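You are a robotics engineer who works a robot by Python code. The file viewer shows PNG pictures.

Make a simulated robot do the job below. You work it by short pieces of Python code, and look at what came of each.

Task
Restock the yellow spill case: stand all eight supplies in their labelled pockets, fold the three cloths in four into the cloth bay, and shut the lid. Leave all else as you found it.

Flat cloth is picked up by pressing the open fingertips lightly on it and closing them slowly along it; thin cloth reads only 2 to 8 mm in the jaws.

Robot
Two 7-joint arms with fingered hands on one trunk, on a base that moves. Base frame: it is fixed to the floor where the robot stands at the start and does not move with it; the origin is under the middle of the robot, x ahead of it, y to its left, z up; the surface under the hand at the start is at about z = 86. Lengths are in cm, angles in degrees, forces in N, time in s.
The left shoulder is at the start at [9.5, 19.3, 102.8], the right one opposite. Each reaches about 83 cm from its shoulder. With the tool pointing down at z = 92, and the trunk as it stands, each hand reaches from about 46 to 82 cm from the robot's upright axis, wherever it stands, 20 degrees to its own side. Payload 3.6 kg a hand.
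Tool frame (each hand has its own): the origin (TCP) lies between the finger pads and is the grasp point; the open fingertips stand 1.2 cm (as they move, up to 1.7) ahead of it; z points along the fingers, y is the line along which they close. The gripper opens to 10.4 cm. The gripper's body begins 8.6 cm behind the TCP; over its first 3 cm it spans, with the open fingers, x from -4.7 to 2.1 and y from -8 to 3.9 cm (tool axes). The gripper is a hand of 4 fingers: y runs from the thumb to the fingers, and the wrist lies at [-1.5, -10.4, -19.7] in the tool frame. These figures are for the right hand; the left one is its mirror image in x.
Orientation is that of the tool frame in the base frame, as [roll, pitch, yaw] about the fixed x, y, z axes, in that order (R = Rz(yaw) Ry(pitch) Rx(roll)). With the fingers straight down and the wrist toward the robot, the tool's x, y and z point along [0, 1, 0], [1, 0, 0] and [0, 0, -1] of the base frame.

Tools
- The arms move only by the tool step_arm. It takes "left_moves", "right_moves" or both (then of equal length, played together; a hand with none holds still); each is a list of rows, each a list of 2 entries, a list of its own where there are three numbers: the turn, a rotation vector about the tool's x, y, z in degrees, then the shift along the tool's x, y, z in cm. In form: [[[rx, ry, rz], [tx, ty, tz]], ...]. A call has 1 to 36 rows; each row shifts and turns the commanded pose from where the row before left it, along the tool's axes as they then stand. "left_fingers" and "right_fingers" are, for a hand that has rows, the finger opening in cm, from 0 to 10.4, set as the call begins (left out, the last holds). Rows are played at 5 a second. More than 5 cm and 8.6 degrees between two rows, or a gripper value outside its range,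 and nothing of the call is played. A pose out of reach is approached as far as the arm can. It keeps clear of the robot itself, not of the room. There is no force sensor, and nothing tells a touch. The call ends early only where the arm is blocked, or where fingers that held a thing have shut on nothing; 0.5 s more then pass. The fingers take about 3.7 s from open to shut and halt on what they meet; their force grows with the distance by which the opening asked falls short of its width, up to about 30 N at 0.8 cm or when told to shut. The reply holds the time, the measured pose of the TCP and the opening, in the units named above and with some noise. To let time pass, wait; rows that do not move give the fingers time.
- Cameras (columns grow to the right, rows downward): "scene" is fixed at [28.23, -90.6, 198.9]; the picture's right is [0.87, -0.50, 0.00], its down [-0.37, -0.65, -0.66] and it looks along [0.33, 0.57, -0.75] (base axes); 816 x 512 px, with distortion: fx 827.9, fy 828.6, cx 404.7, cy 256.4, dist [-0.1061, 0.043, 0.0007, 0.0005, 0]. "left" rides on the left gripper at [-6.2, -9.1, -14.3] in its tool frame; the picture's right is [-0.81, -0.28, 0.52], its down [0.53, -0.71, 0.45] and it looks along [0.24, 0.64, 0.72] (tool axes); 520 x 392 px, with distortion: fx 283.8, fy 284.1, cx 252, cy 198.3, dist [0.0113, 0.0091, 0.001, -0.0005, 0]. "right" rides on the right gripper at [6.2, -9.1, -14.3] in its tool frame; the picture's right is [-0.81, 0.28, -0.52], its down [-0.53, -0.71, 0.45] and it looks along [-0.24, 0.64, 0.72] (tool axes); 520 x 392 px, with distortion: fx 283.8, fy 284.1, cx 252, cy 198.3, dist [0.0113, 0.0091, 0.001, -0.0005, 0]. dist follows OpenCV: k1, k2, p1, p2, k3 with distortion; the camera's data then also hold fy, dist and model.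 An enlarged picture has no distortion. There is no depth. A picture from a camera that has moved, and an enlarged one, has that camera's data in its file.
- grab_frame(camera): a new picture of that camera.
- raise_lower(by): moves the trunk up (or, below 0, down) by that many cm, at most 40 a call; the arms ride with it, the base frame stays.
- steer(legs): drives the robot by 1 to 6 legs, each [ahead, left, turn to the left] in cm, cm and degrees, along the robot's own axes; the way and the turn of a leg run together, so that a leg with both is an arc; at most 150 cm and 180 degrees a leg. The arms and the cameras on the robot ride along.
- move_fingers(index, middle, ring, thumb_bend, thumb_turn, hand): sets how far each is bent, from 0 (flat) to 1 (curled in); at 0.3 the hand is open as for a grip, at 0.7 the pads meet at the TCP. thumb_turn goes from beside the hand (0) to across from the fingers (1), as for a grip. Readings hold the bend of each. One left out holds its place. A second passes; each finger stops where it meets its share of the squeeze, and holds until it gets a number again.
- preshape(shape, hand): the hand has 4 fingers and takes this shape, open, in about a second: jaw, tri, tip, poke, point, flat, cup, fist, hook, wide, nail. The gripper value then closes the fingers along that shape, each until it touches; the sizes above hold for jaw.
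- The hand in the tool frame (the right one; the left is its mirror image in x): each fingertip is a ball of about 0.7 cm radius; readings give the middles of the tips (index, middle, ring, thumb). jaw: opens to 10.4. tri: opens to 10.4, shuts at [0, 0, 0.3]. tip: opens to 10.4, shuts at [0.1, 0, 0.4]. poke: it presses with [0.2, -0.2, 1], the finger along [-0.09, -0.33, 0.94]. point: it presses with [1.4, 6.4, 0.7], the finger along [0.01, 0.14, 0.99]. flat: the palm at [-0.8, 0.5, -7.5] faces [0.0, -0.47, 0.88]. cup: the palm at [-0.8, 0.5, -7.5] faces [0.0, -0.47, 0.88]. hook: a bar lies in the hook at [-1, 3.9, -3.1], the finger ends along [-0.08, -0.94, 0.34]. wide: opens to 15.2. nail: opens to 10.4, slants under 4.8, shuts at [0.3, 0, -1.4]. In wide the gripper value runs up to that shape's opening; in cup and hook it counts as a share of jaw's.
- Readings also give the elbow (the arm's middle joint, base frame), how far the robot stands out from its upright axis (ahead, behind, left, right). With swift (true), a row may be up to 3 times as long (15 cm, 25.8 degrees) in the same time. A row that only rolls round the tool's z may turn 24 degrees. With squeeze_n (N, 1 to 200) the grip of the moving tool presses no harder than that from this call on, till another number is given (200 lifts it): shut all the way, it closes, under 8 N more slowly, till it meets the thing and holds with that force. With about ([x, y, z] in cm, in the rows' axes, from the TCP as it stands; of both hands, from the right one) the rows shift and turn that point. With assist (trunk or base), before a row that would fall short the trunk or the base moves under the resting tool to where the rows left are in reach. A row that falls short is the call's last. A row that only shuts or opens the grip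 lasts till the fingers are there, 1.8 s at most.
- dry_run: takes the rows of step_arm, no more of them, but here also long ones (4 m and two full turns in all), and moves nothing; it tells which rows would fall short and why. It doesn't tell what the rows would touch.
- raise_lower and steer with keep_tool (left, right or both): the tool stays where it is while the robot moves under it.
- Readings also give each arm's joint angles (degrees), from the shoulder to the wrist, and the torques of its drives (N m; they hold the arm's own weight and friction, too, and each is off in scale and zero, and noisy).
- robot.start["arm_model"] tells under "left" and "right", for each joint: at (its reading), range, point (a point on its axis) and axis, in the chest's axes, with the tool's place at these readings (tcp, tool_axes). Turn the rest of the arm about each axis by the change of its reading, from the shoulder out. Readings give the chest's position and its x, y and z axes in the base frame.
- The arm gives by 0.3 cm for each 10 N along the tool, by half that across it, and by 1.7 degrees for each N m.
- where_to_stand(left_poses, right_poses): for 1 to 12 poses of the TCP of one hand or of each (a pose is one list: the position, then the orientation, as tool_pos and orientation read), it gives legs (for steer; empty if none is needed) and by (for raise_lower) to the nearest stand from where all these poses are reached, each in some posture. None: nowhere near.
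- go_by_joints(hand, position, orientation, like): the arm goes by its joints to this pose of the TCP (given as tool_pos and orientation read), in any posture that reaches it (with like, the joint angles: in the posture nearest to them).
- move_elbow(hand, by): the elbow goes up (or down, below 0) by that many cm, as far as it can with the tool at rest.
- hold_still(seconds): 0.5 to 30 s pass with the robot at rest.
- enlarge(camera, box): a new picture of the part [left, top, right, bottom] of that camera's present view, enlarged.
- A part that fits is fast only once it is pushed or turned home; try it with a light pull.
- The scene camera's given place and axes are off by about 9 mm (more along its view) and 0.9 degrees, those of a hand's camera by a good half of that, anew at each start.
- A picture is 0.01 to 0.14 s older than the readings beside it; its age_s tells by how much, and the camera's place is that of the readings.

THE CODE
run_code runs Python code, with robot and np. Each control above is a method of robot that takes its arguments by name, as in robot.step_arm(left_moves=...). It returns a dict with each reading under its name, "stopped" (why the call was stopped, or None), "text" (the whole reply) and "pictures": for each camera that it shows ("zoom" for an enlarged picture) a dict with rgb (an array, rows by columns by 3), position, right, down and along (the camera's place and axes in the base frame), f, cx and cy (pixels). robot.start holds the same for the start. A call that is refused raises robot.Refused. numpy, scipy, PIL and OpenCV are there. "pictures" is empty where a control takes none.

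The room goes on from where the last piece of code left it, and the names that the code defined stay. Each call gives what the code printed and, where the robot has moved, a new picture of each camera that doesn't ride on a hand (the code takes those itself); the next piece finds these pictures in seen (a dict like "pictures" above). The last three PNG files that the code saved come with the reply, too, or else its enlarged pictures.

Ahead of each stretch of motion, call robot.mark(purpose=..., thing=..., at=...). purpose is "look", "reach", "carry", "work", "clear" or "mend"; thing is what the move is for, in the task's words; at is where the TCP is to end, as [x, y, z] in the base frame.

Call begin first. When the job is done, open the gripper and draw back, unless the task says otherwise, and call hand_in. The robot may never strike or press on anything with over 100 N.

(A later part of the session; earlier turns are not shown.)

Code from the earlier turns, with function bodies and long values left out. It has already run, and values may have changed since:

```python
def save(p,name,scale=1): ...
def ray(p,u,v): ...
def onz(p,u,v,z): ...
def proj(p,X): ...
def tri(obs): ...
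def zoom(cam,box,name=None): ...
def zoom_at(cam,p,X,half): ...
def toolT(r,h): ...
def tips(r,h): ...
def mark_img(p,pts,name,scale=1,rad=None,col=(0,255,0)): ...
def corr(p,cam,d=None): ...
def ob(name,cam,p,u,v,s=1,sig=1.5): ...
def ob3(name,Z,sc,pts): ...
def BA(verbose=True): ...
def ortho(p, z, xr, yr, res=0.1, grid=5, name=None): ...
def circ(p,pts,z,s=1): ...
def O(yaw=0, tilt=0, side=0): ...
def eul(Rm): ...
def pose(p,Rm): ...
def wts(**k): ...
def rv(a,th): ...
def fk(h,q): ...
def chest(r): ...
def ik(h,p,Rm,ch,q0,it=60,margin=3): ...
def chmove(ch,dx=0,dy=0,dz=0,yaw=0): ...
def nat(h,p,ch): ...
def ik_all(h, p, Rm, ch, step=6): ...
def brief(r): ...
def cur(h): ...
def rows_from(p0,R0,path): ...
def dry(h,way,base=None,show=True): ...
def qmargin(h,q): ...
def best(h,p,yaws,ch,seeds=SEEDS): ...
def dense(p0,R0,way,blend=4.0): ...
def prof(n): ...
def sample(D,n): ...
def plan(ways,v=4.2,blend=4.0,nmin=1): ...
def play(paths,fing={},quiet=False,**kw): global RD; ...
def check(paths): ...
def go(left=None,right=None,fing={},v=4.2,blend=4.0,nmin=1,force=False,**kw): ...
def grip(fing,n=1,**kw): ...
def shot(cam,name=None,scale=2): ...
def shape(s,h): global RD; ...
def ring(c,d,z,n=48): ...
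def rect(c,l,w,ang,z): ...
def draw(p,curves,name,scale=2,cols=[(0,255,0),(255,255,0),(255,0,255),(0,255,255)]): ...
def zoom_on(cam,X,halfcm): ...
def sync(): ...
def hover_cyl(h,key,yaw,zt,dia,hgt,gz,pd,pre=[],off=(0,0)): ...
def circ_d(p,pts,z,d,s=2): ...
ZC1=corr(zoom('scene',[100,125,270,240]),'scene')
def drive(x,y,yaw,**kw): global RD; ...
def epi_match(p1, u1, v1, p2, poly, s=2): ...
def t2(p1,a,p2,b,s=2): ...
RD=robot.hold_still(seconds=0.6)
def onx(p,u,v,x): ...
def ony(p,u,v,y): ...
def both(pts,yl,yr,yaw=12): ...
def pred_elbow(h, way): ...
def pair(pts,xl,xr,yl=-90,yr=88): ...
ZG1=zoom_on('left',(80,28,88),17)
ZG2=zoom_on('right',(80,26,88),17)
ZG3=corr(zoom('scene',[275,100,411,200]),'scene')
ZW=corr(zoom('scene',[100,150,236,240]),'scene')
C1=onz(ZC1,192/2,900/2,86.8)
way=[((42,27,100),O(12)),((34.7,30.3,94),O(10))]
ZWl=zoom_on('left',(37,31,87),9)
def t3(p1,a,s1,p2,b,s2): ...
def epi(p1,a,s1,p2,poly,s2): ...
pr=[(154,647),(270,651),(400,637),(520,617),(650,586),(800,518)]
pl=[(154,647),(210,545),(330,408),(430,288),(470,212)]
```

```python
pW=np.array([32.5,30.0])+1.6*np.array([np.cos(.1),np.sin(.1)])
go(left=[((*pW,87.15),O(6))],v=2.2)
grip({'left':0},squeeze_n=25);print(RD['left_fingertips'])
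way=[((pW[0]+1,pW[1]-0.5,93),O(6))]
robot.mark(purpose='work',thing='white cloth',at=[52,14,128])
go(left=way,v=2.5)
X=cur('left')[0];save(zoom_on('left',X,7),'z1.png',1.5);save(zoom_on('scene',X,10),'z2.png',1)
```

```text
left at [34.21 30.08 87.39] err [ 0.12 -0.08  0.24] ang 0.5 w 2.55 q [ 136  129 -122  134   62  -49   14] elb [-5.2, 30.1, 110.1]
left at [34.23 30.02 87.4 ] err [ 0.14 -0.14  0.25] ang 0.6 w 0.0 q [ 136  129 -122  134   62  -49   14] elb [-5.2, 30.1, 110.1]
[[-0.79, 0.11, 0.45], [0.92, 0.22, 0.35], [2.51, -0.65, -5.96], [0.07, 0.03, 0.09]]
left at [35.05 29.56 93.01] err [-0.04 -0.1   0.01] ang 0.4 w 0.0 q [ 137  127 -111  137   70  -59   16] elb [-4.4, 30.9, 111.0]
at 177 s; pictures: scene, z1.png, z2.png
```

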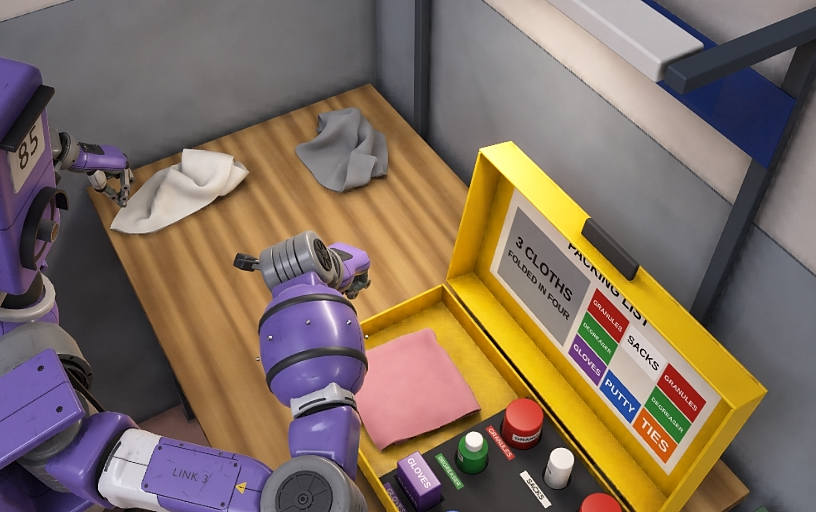

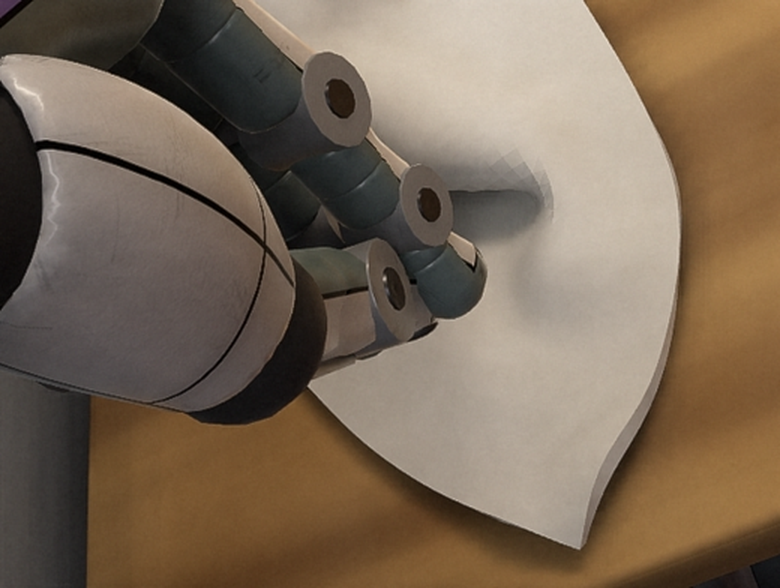

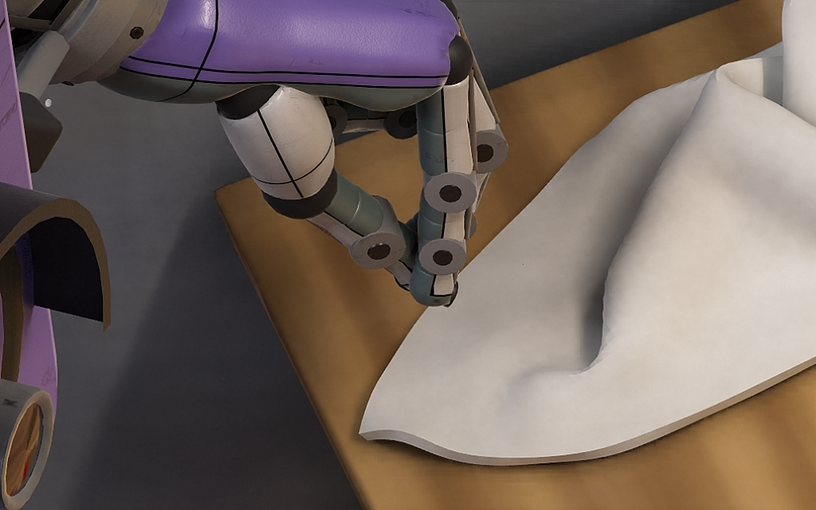

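```python
X=cur('left')[0];a=zoom_on('left',X,7);b=zoom_on('scene',X,10)
tip,e=t3(a,(580,548),1.5,b,(360,434),1);print(tip,e)
pr=[(360,434),(400,436),(450,452),(500,457),(600,452),(700,415)]
for uv in[(600,480),(645,400),(675,300)]: print(epi(a,uv,1.5,b,pr,1))
for uv in[(450,492),(370,445),(310,388)]: print(onz(a,uv[0]/1.5,uv[1]/1.5,86.4))
print('table edge',onz(a,600/1.5,585/1.5,86),onz(a,780/1.5,545/1.5,86))
```

```text
[31.66 29.85 86.34] 0.0
(0.01, array([32.72, 28.95, 86.52]), array([398.33, 435.92]))
(0.0, array([33.98, 27.52, 86.42]), array([450., 452.]))
(0.0, array([35.68, 26.11, 86.63]), array([512.5 , 456.38]))
[33.68 32.56 86.4 ]
[35.45 34.49 86.4 ]
[37.53 36.07 86.4 ]
table edge [30.94 29.76 86.  ] [30.58 25.97 86.  ]
at 177 s; pictures: 376_zoom.png, 378_zoom.png
```

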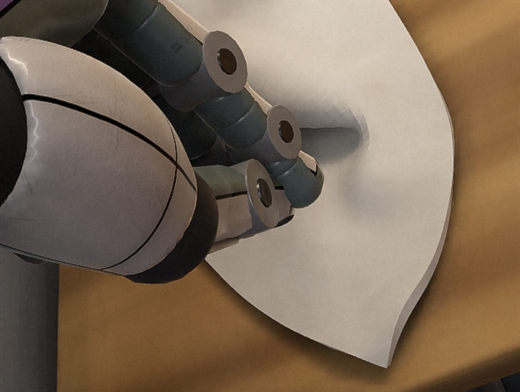

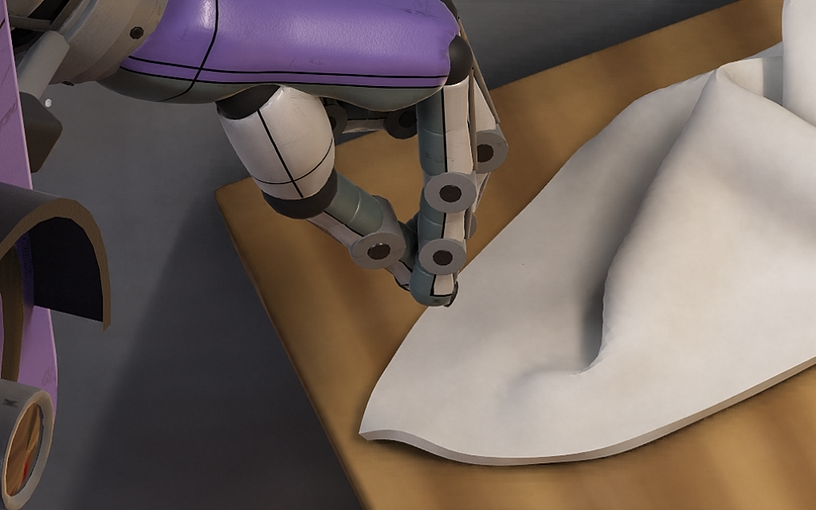

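```python
pW=tip[:2]+2.9*np.array([np.cos(.07),np.sin(.07)])
robot.mark(purpose='mend',thing='white cloth',at=[*pW,87.1])
play({'left':[(np.array([*pW,z_]),O(4,2.5)) for z_ in(92.6,92,91.2,90.3,89.3,88.3,87.5,87.1)]},{'left':3.0})
print(RD['left_fingertips']);X=cur('left')[0];save(zoom_on('scene',X,7),'z1.png',1)
grip({'left':0},squeeze_n=25);print(RD['left_fingertips'])
save(zoom_on('scene',X,7),'z2.png',1)
```

```text
left at [34.6  29.97 87.47] err [ 0.05 -0.08  0.37] ang 0.4 w 2.89 q [ 138  130 -123  134   63  -48   10] elb [-5.4, 29.8, 109.6]
[[-0.77, 2.13, 0.42], [0.87, 2.2, 0.36], [2.5, -0.7, -5.66], [0.06, -2.4, 0.34]]
left at [34.63 29.99 87.39] err [ 0.08 -0.06  0.29] ang 0.1 w 0.0 q [ 138  130 -124  134   62  -47   10] elb [-5.5, 29.7, 109.6]
[[-0.77, -0.07, 0.3], [0.91, 0.16, 0.28], [2.52, -0.63, -5.92], [-0.02, -1.68, 0.37]]
at 181 s; pictures: scene, z1.png, z2.png
```

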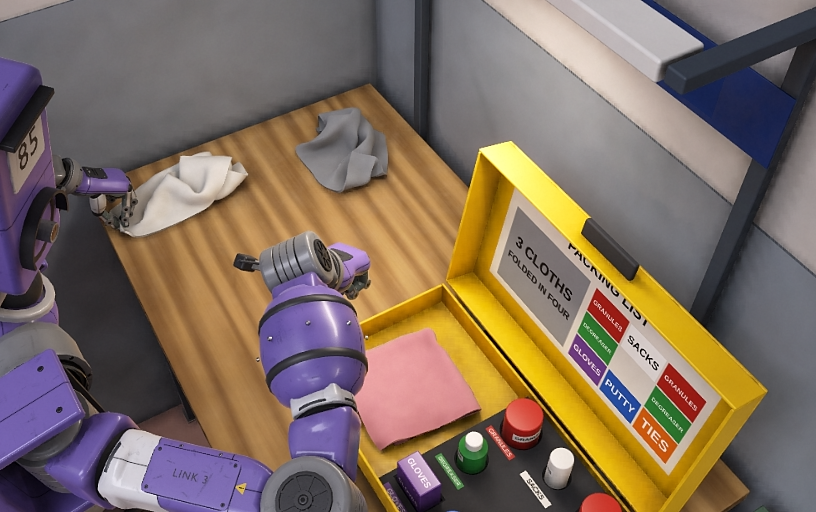

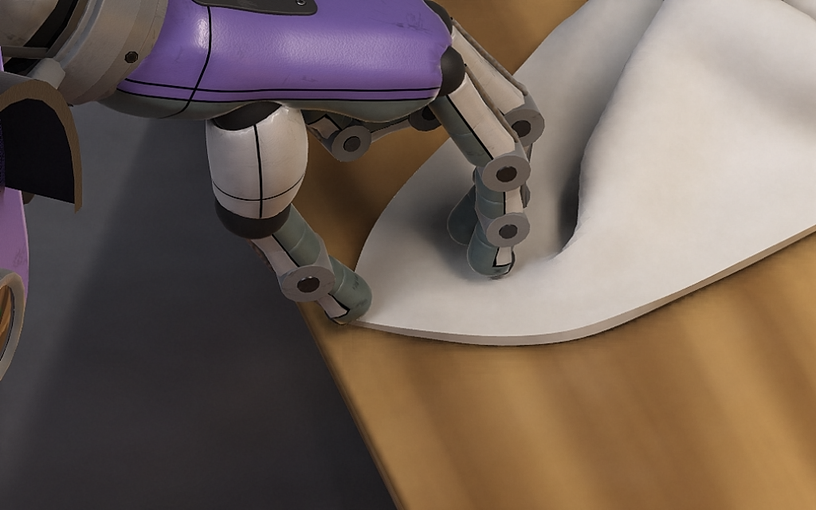

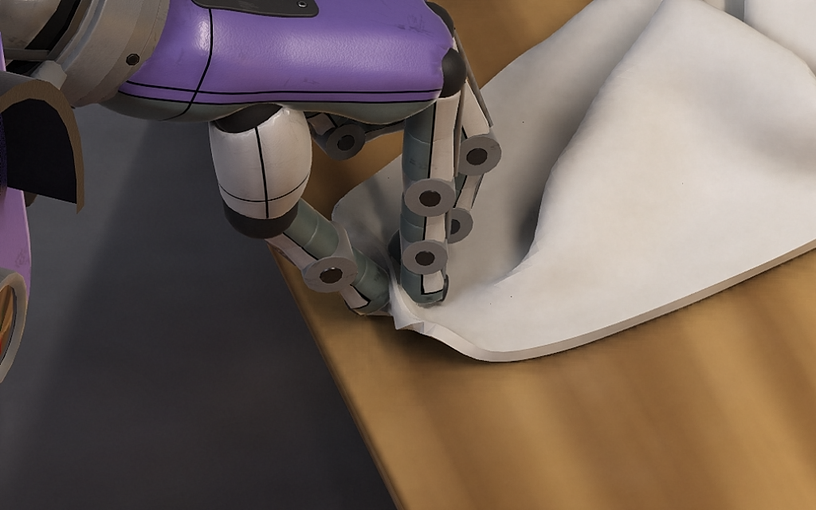

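```python
way=[((37,29,96),O(4,2)),((48,22,115),O(0,10)),((56,13,132),O(-5,30))]
print(pred_elbow('left',way))
robot.mark(purpose='work',thing='white cloth',at=[56,13,132])
go(left=way,v=3.6)
RD=robot.hold_still(seconds=0.8)
print(RD['left_fingertips'])
ZHs=corr(zoom('scene',[120,0,400,300]),'scene');save(ZHs,'z1.png',2)
ZHr=corr(shot('right','z2.png'),'right');ZHl=corr(shot('left','z3.png'),'left')
```

```text
[32.6 36.9 34. ]
left at [ 56.04  13.13 132.03] err [0.04 0.13 0.03] ang 0.3 w 0.0 q [152  66 -75 114  79 -75  42] elb [22.8, 34.1, 126.4]
[[-0.91, -0.03, 0.3], [0.85, 0.13, 0.43], [2.47, -0.54, -6.7], [-0.02, -1.62, 0.28]]
at 188 s; pictures: scene, z1.png, z2.png, z3.png
```

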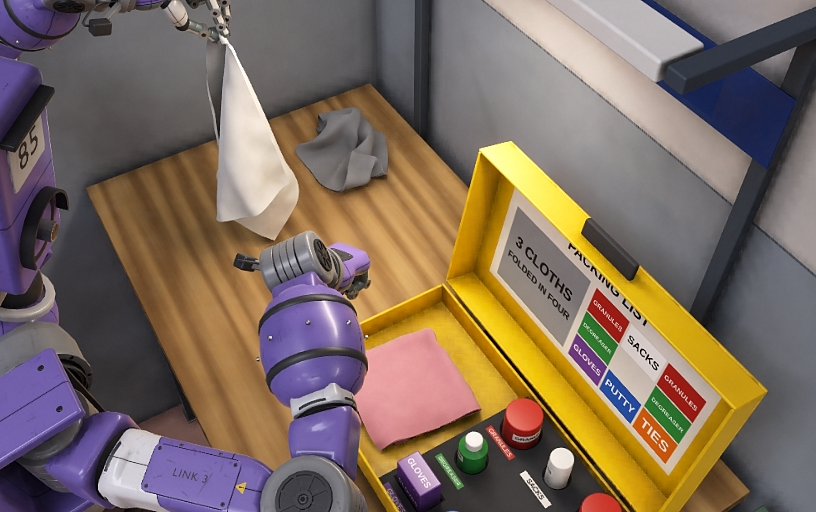

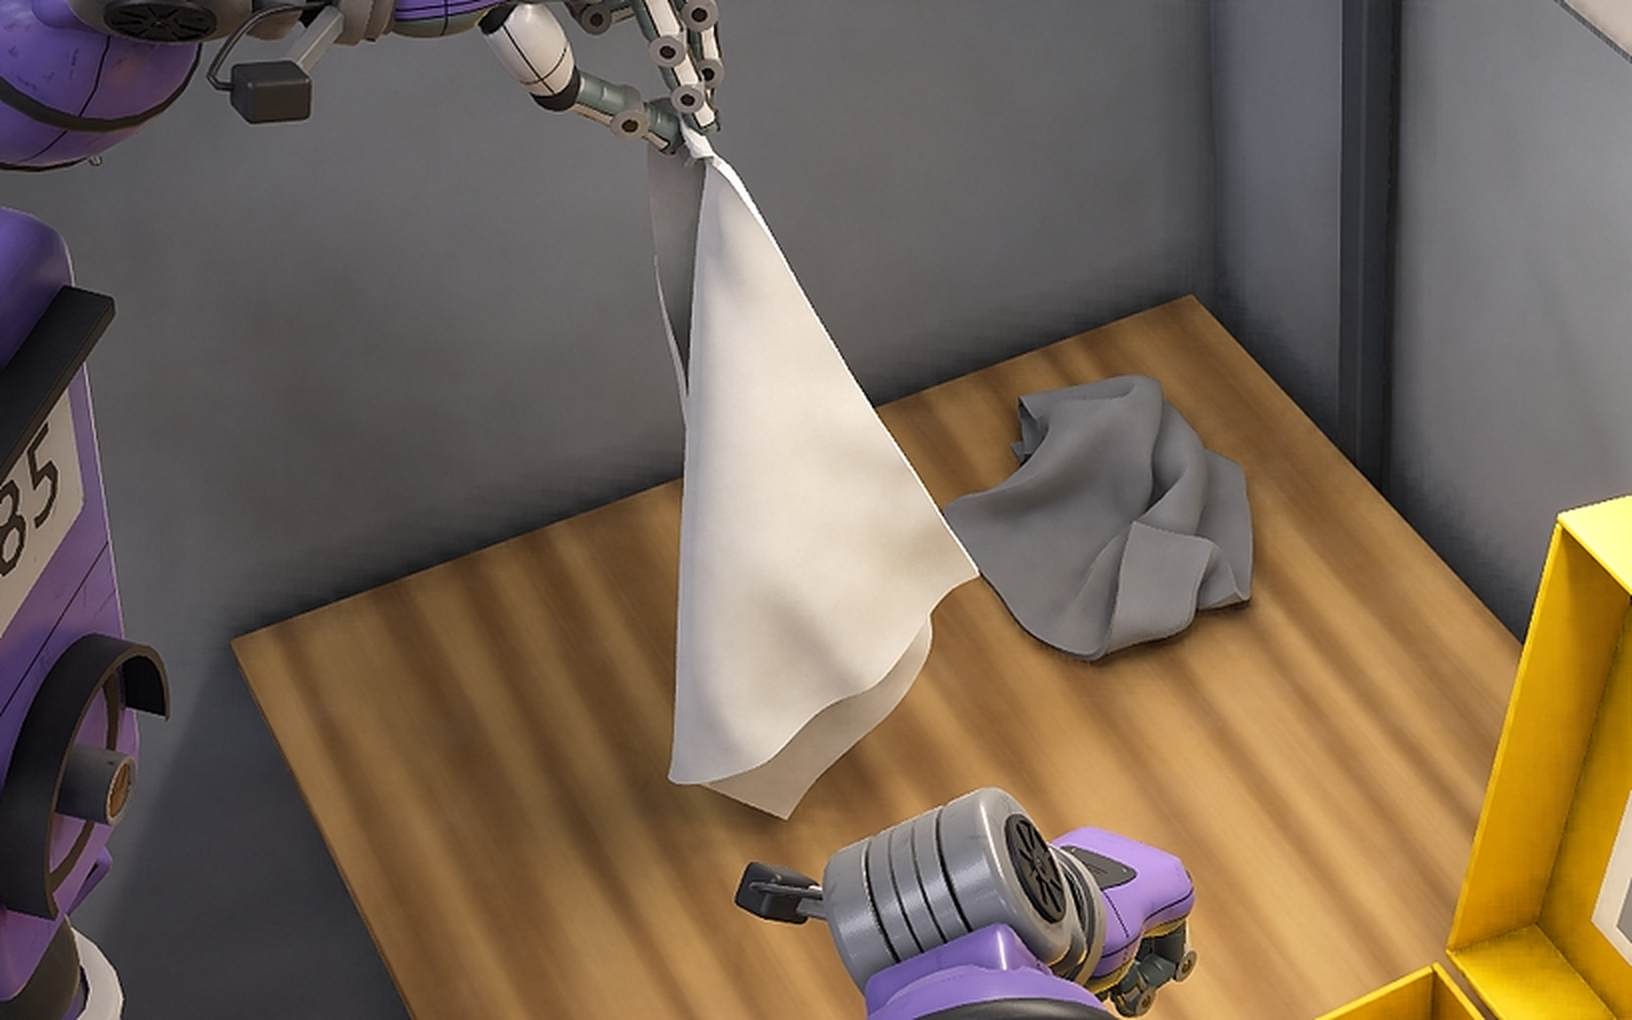

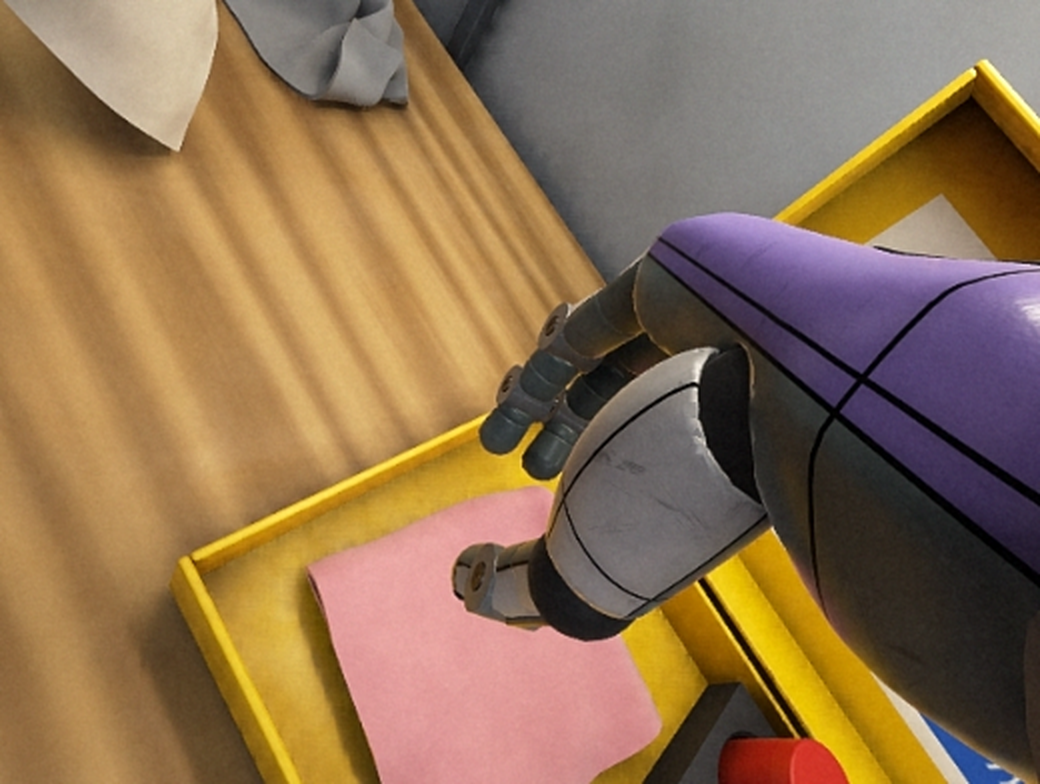

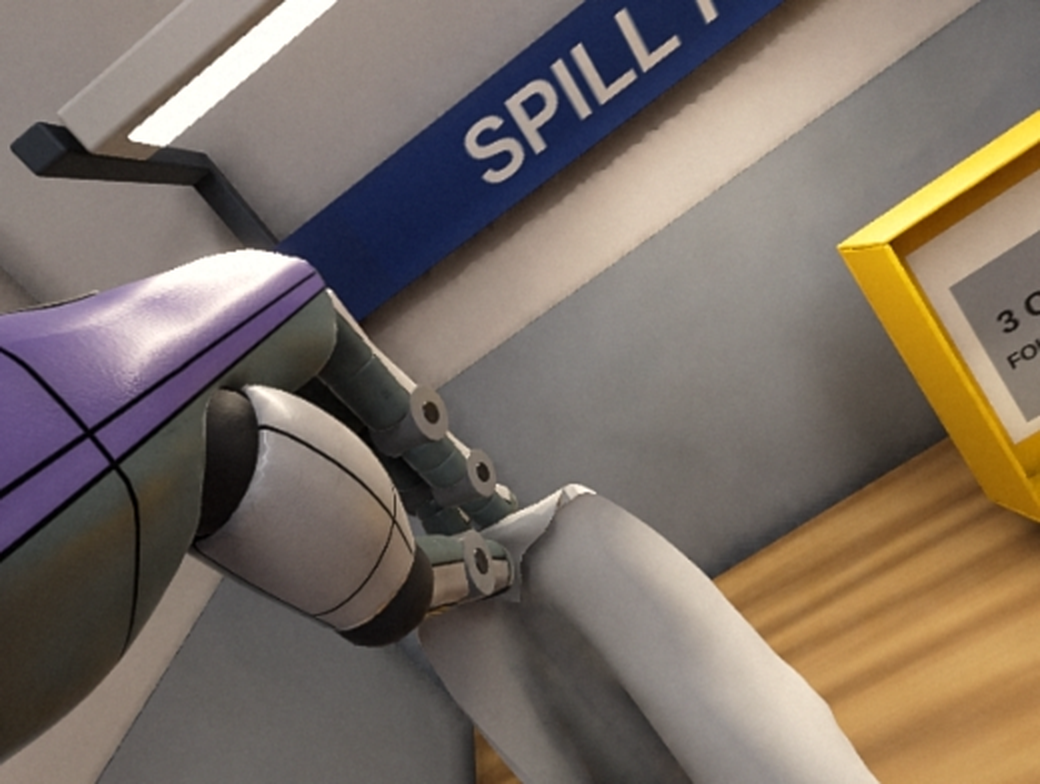

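```python
def on_sphere(p,u,v,c,r):
    o,d=ray(p,u,v);b=(o-c)@d;q=b*b-((o-c)@(o-c)-r*r)
    return [o+d*(-b+s*np.sqrt(q)) for s in(-1,1)] if q>0 else None
pin=cur('left')[0]
print('bottom corner',t3(ZHs,(787,820),2,ZHr,(178,151),2), )
Xb=t3(ZHs,(787,820),2,ZHr,(178,151),2)[0];print(np.linalg.norm(Xb-pin))
for r_ in(29,30.5,32): print(r_,on_sphere(ZHs,978/2,574/2,pin,r_))
for r_ in(32,34): print(r_,on_sphere(ZHs,670/2,778/2,pin,r_))
save(zoom('scene',[200,130,336,250]),'z1.png',1.3)
```

```text
bottom corner (array([ 46.88, -16.83, 116.95]), 1.8)
34.76051782266154
29 [array([ 55.88, -15.43, 127.09]), array([ 64.51,   7.9 , 104.76])]
30.5 [array([ 55.24, -17.17, 128.75]), array([ 65.15,   9.63, 103.1 ])]
32 [array([ 54.64, -18.77, 130.29]), array([ 65.75,  11.24, 101.56])]
32 [array([ 42.73, -13.76, 120.89]), array([ 46.11,   3.8 , 103.03])]
34 [array([ 42.14, -16.85, 124.03]), array([46.7 ,  6.89, 99.9 ])]
at 191 s; pictures: z1.png
```

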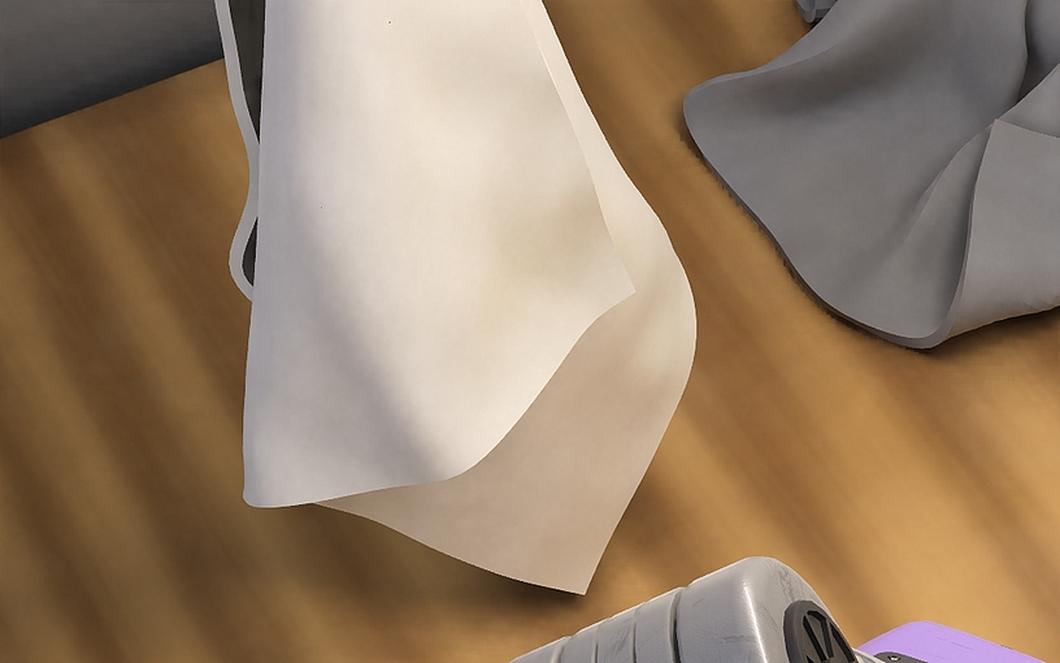

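```python
wl=[((60,12,129),O(-75,12))]
OR_=O(15,0,50);print(OR_.T)
wr=[((54,-14,104),O(20,0,25)),((53,-7,103),OR_)]
print(pred_elbow('left',wl));print(check(plan({'left':wl,'right':wr})))
print(ik('right',(53,4,100),OR_,chest(RD),RD['right_joint angles']))
```

```text
[[-0.17  0.62  0.77]
 [ 0.97  0.26  0.  ]
 [-0.2   0.74 -0.64]]
[25.6]
True
(array([ 88.24,  26.4 , -68.76, 117.3 ,  40.51, -54.99,  95.27]), np.float64(3.448188932497079e-14), array([[ 15.82, -25.91, 117.3 ],
       [ 16.41, -32.69, 117.3 ],
       [ 24.03, -36.21, 113.17],
       [ 43.19, -41.87, 103.86],
       [ 46.29, -32.89, 105.64],
       [ 47.07, -14.23, 111.54],
       [ 49.4 , -10.12, 108.71]]))
at 192 s; pictures: scene
```

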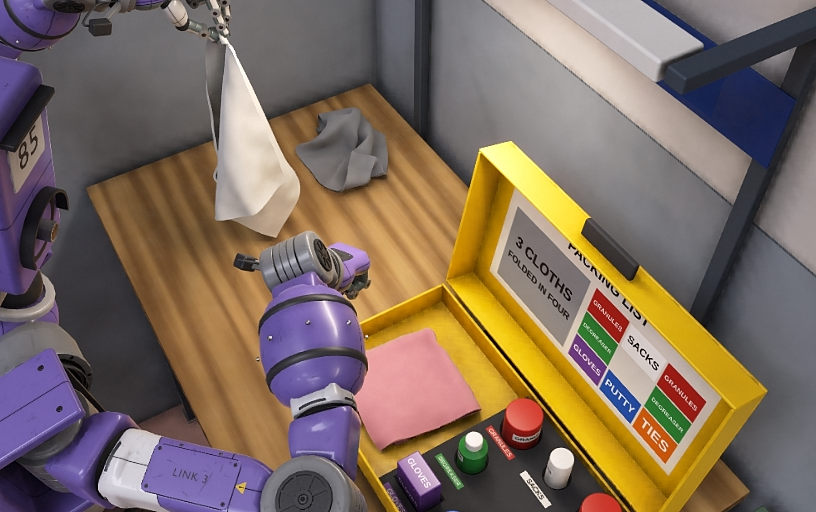

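```python
wl=[((61,13,130.5),O(-75,12))]
OR_=O(12,0,68)
wr=[((55,-14,106),O(20,0,35)),((54,-6,104),OR_)]
robot.mark(purpose='reach',thing='white cloth',at=[55,5,102])
go(left=wl,right=wr,v=3.0,fing={'right':3.6})
RD=robot.hold_still(seconds=2.0)
ZHs=corr(zoom('scene',[160,40,380,280]),'scene');save(ZHs,'z1.png',1.6)
ZHr=corr(shot('right','z2.png'),'right')
```

```text
left at [ 61.    13.09 130.52] err [0.   0.09 0.02] ang 0.3 w 0.0 q [ 144   34  -69   36  124 -107  -54] elb [35.9, 22.7, 130.4]
right at [ 53.99  -5.98 103.99] err [-0.01  0.02 -0.01] ang 0.1 w 3.51 q [ 90  52 -73 126  45 -26 106] elb [37.7, -53.7, 107.9]
at 199 s; pictures: scene, z1.png, z2.png
```

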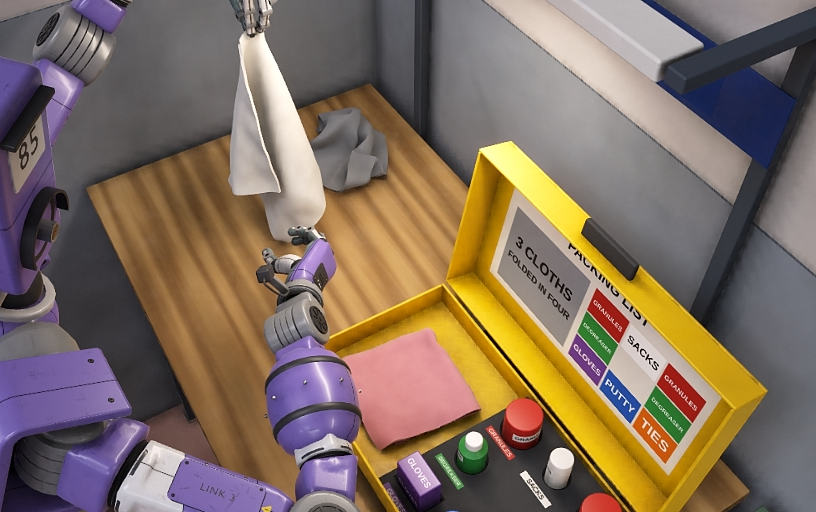

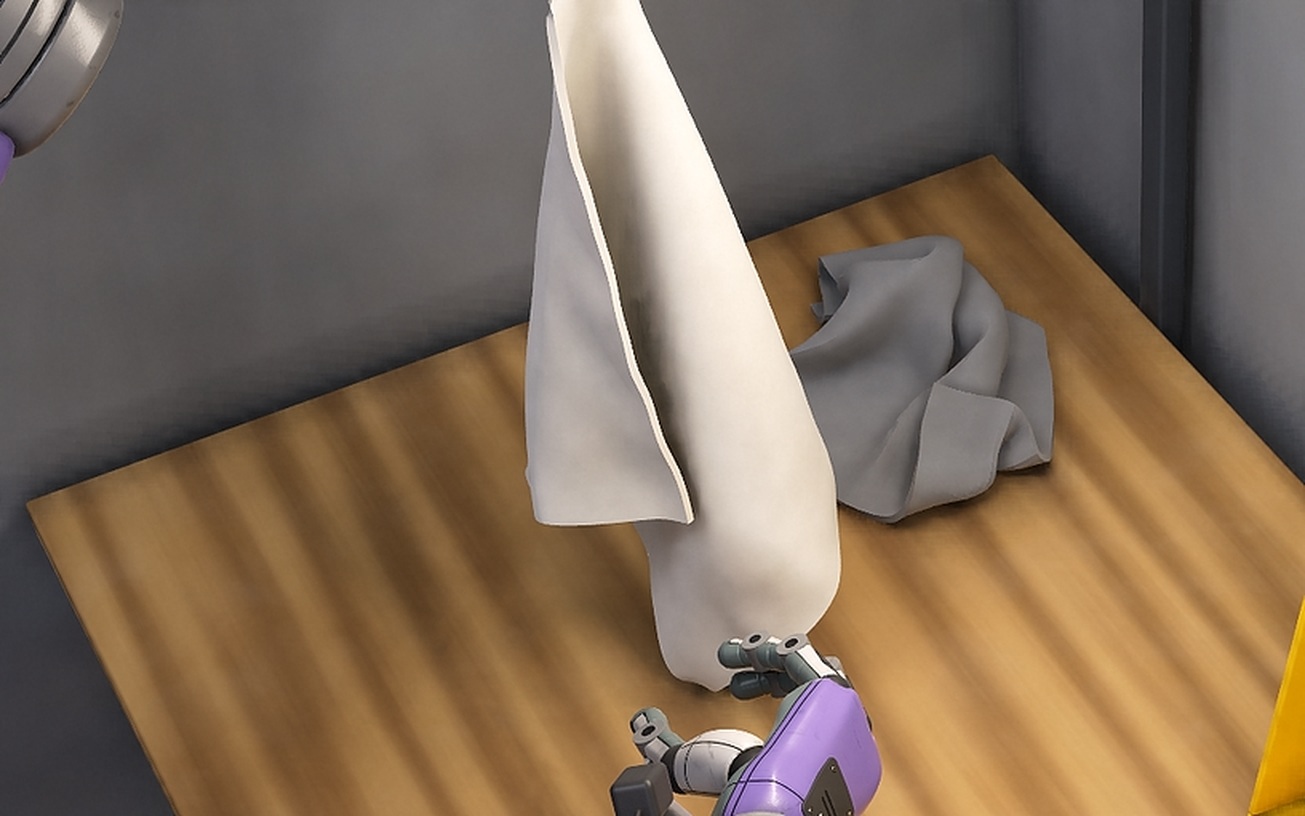

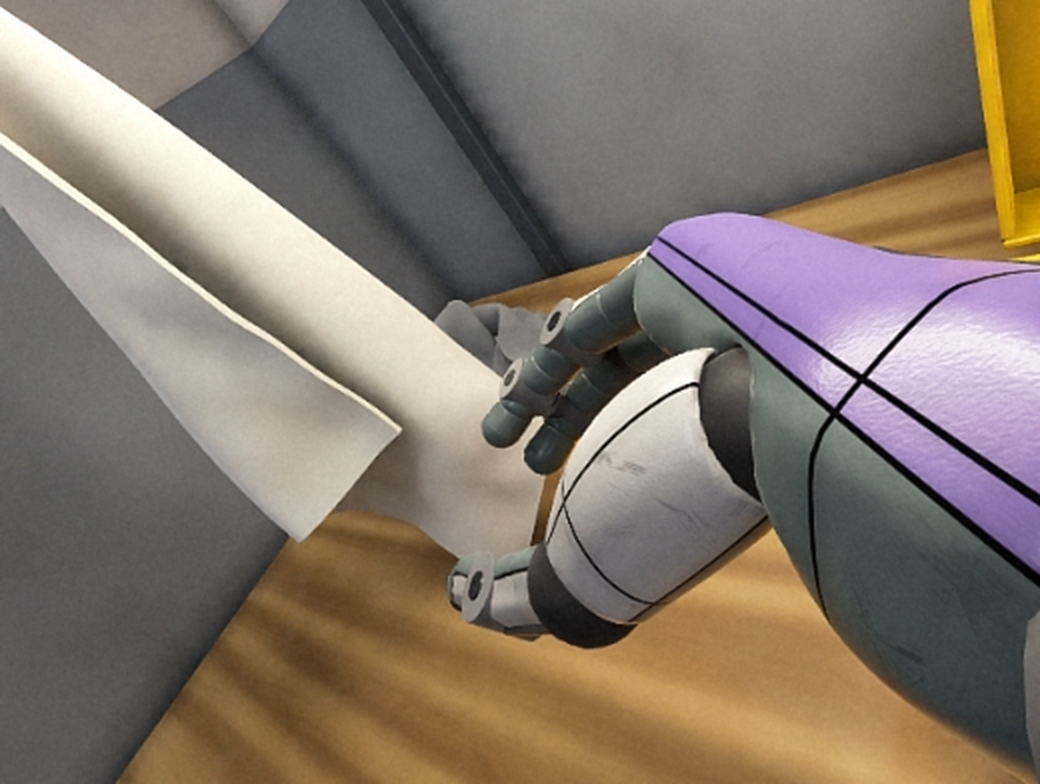

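```python
a=corr(zoom('right',[120,150,260,290]),'right');b=corr(zoom('scene',[215,140,351,225]),'scene')
save(a,'z1.png',2);save(b,'z2.png',1.3)
print(t3(ZHs,(689,521),1.6,ZHr,(402,430),2))
```

```text
(array([ 59.37,   7.87, 101.22]), 0.21)
at 199 s; pictures: z1.png, z2.png
```

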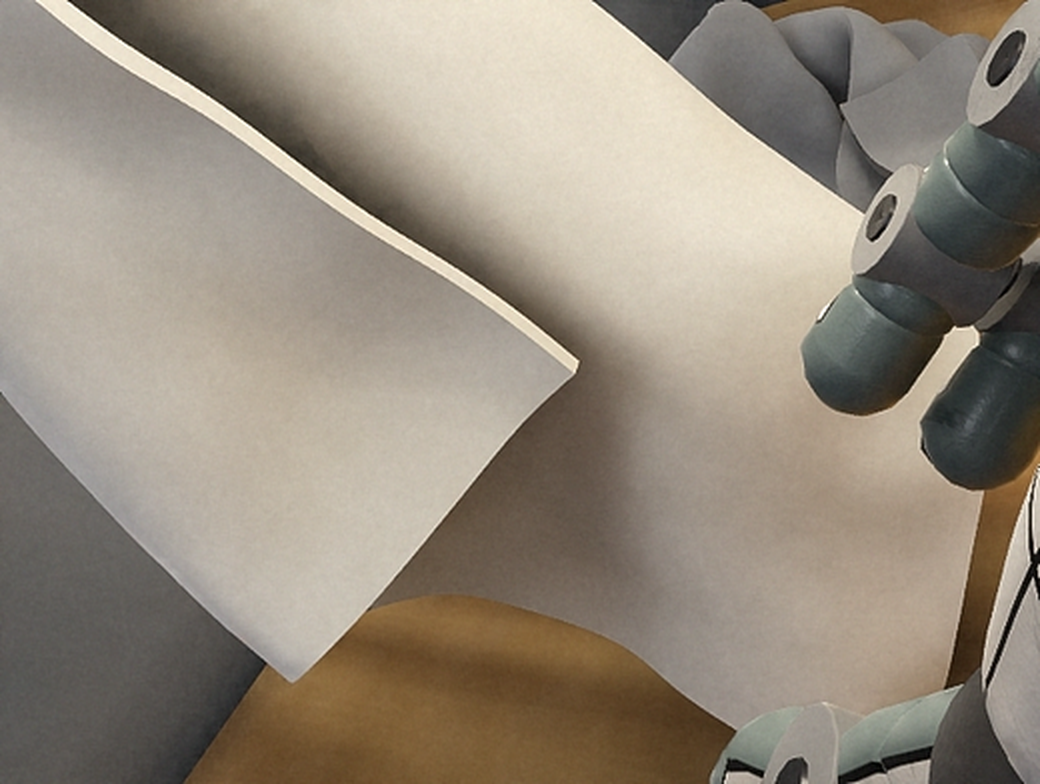

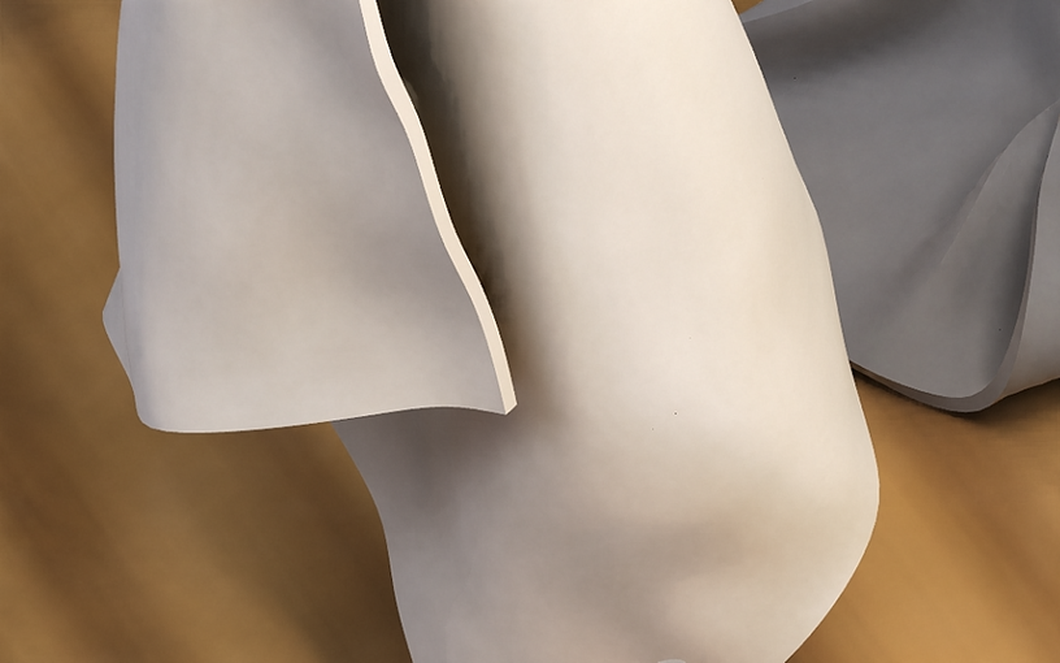

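```python
print('tip',t3(a,(577,367),2,b,(511,409),1.3))
up=[(511,409),(500,355),(478,292),(445,230),(418,145),(385,65),(368,0)]
for uv in[(490,297),(400,240),(300,175),(200,100),(60,10)]: print('up',epi(a,uv,2,b,up,1.3))
lo=[(506,414),(440,406),(380,413),(300,424),(200,433),(145,428)]
for uv in[(520,425),(460,500),(400,575),(293,683)]: print('lo',epi(a,uv,2,b,lo,1.3))
print('bottom fold',t3(a,(293,683),2,b,(150,429),1.3))
```

```text
tip (array([ 59.45,   7.96, 101.1 ]), 0.08)
up (0.0, array([ 59.13,   7.52, 103.6 ]), array([496.33, 344.5 ]))
up (0.0, array([ 58.88,   7.9 , 105.49]), array([468.38, 273.92]))
up (0.01, array([ 58.39,   7.69, 107.65]), array([439.38, 212.29]))
up (0.0, array([ 58.19,   7.79, 109.66]), array([416.63, 141.67]))
up (0.0, array([ 57.93,   8.39, 112.03]), array([379.33,  43.33]))
lo (0.0, array([ 58.29,   9.06, 100.82]), array([448.25, 407.  ]))
lo (0.02, array([ 56.72,  10.11, 100.44]), array([366.67, 414.83]))
lo (0.01, array([ 55.07,  11.01, 100.14]), array([283.33, 425.5 ]))
lo (0.01, array([52.52, 12.54, 99.97]), array([151.88, 428.62]))
bottom fold (array([52.51, 12.56, 99.95]), 0.01)
at 199 s; pictures: none, as the robot has not moved
```

```python
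OC=O(42,0,68);pC=np.array([58.15,8.55,102.6])
go(right=[(pC-6*OC[:,2],OC),(pC,OC)],v=2.6,blend=2,fing={'right':3.2})
a=zoom_on('right',pC,7);save(a,'z1.png',1.6);b=zoom_on('scene',pC,8);save(b,'z2.png',1.2)
```

```text
right at [ 58.13   8.56 102.59] err [-0.02  0.01 -0.01] ang 0.4 w 3.07 q [ 97  16 -73  74 123 -40  17] elb [45.9, -35.9, 107.2]
at 202 s; pictures: scene, z1.png, z2.png
```

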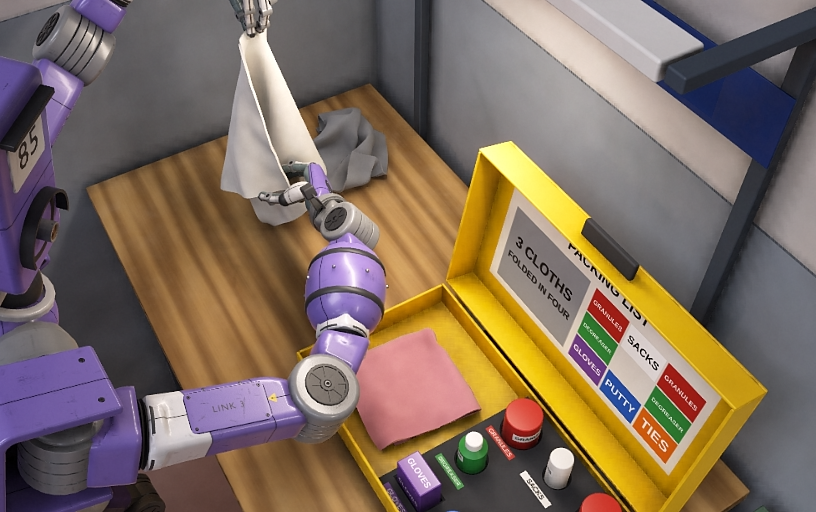

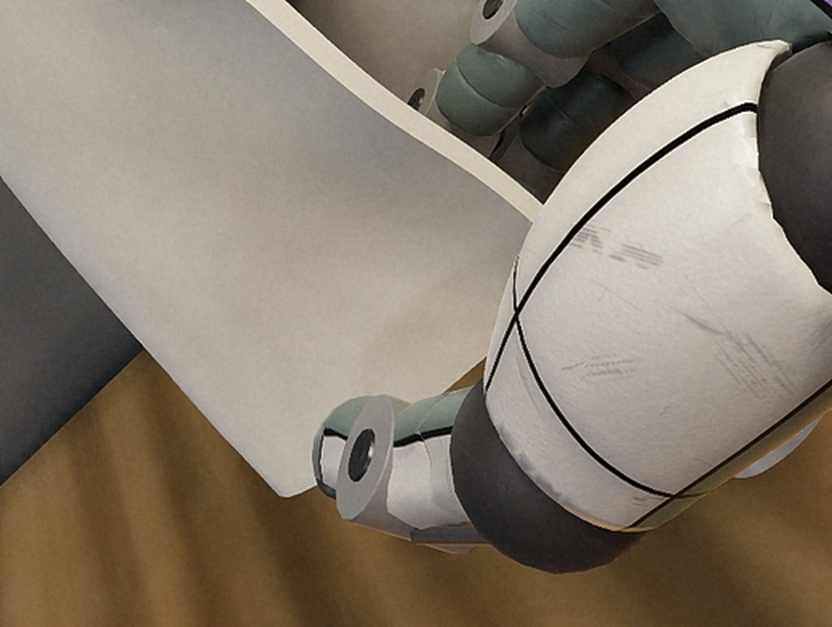

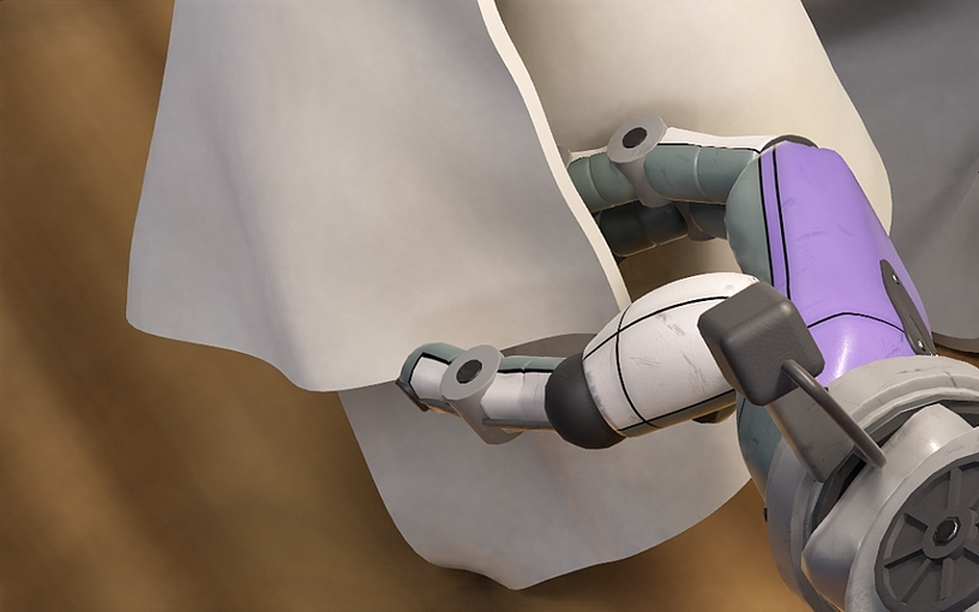

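```python
pT,RT=cur('right')
up=[(628,308),(608,262),(575,200),(548,140),(520,70),(487,0)]
for uv in[(540,218),(480,170),(410,122),(330,62)]:
    e,X,q=epi(a,uv,1.6,b,up,1.2);print(e,X,RT.T@(X-pT),q)
lo=[(600,333),(540,338),(500,350),(400,380),(330,391),(290,385),(240,355),(130,322)]
for uv in[(485,357),(420,395)]:
    e,X,q=epi(a,uv,1.6,b,lo,1.2);print('lo',e,X,RT.T@(X-pT),q)
a2=zoom_on('right',pC,7);b2=zoom_on('scene',pC,8);save(a2,'z1.png',1.6);save(b2,'z2.png',1.2)
```

```text
0.0 [ 60.35   5.62 104.56] [ 0.47 -0.29 -4.14] [620.5  290.75]
0.0 [ 60.2    6.05 105.52] [ 1.52 -0.12 -4.1 ] [602.5  251.67]
0.01 [ 59.89   6.11 106.77] [ 2.77 -0.32 -4.34] [583.25 215.5 ]
0.0 [ 59.65   6.48 107.99] [ 4.06 -0.25 -4.39] [561.5 170. ]
lo 0.0 [58.42 13.55 96.41] [-4.43  3.54  5.58] [454.17 363.75]
lo 0.0 [ 57.18   8.93 100.95] [-1.18 -0.47  1.45] [458.33 362.5 ]
at 205 s; pictures: z1.png, z2.png
```

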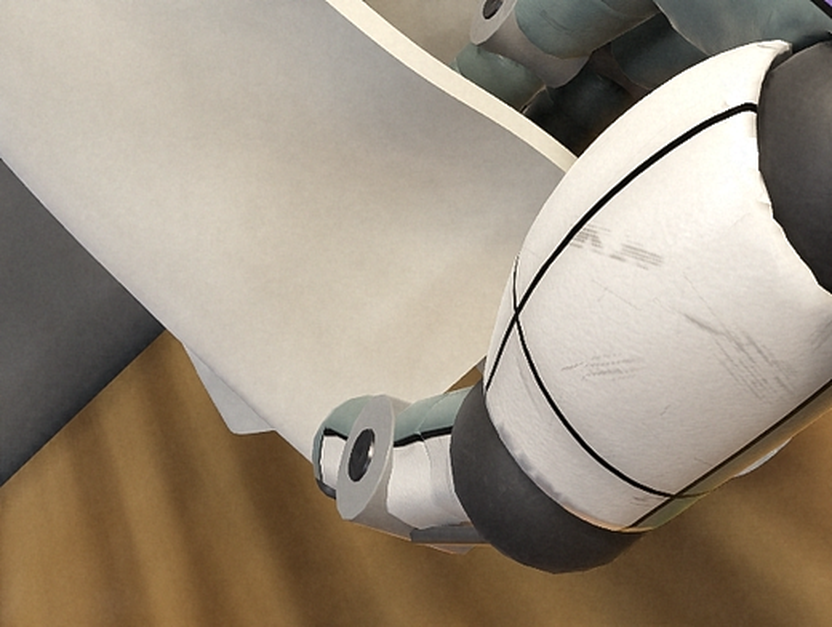

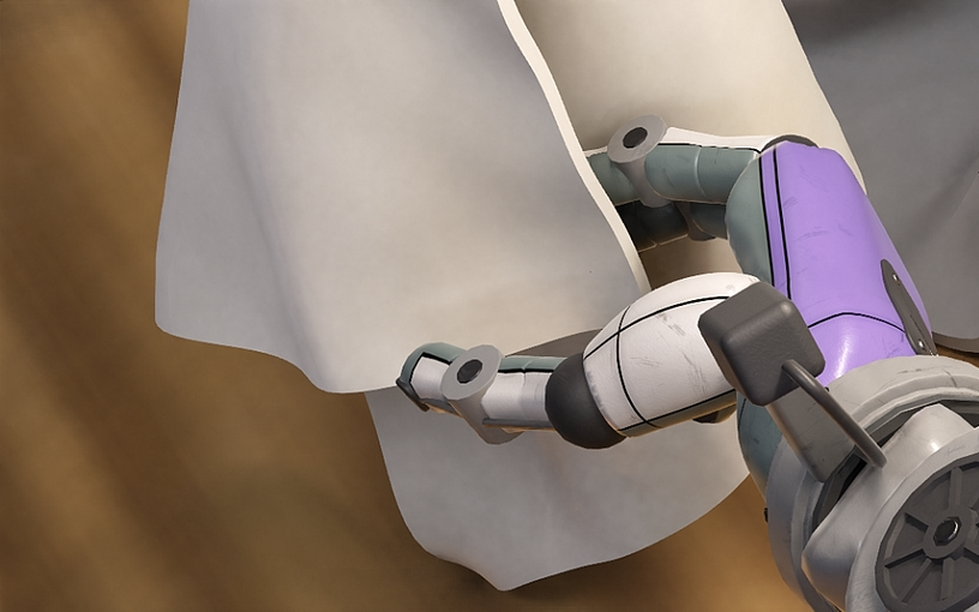

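```python
pC2=pC+OC@np.array([0.4,0,-2.6])
go(right=[(pC2,OC)],v=1.0)
RD=robot.hold_still(seconds=0.6)
a=zoom_on('right',pC2,7);save(a,'z1.png',1.6);b=zoom_on('scene',pC2,8);save(b,'z2.png',1.2)
```

```text
right at [ 59.73   6.85 103.91] err [ 0.07 -0.02 -0.03] ang 0.4 w 3.07 q [ 98  17 -71  72 124 -43  16] elb [46.0, -36.4, 107.8]
at 207 s; pictures: scene, z1.png, z2.png
```

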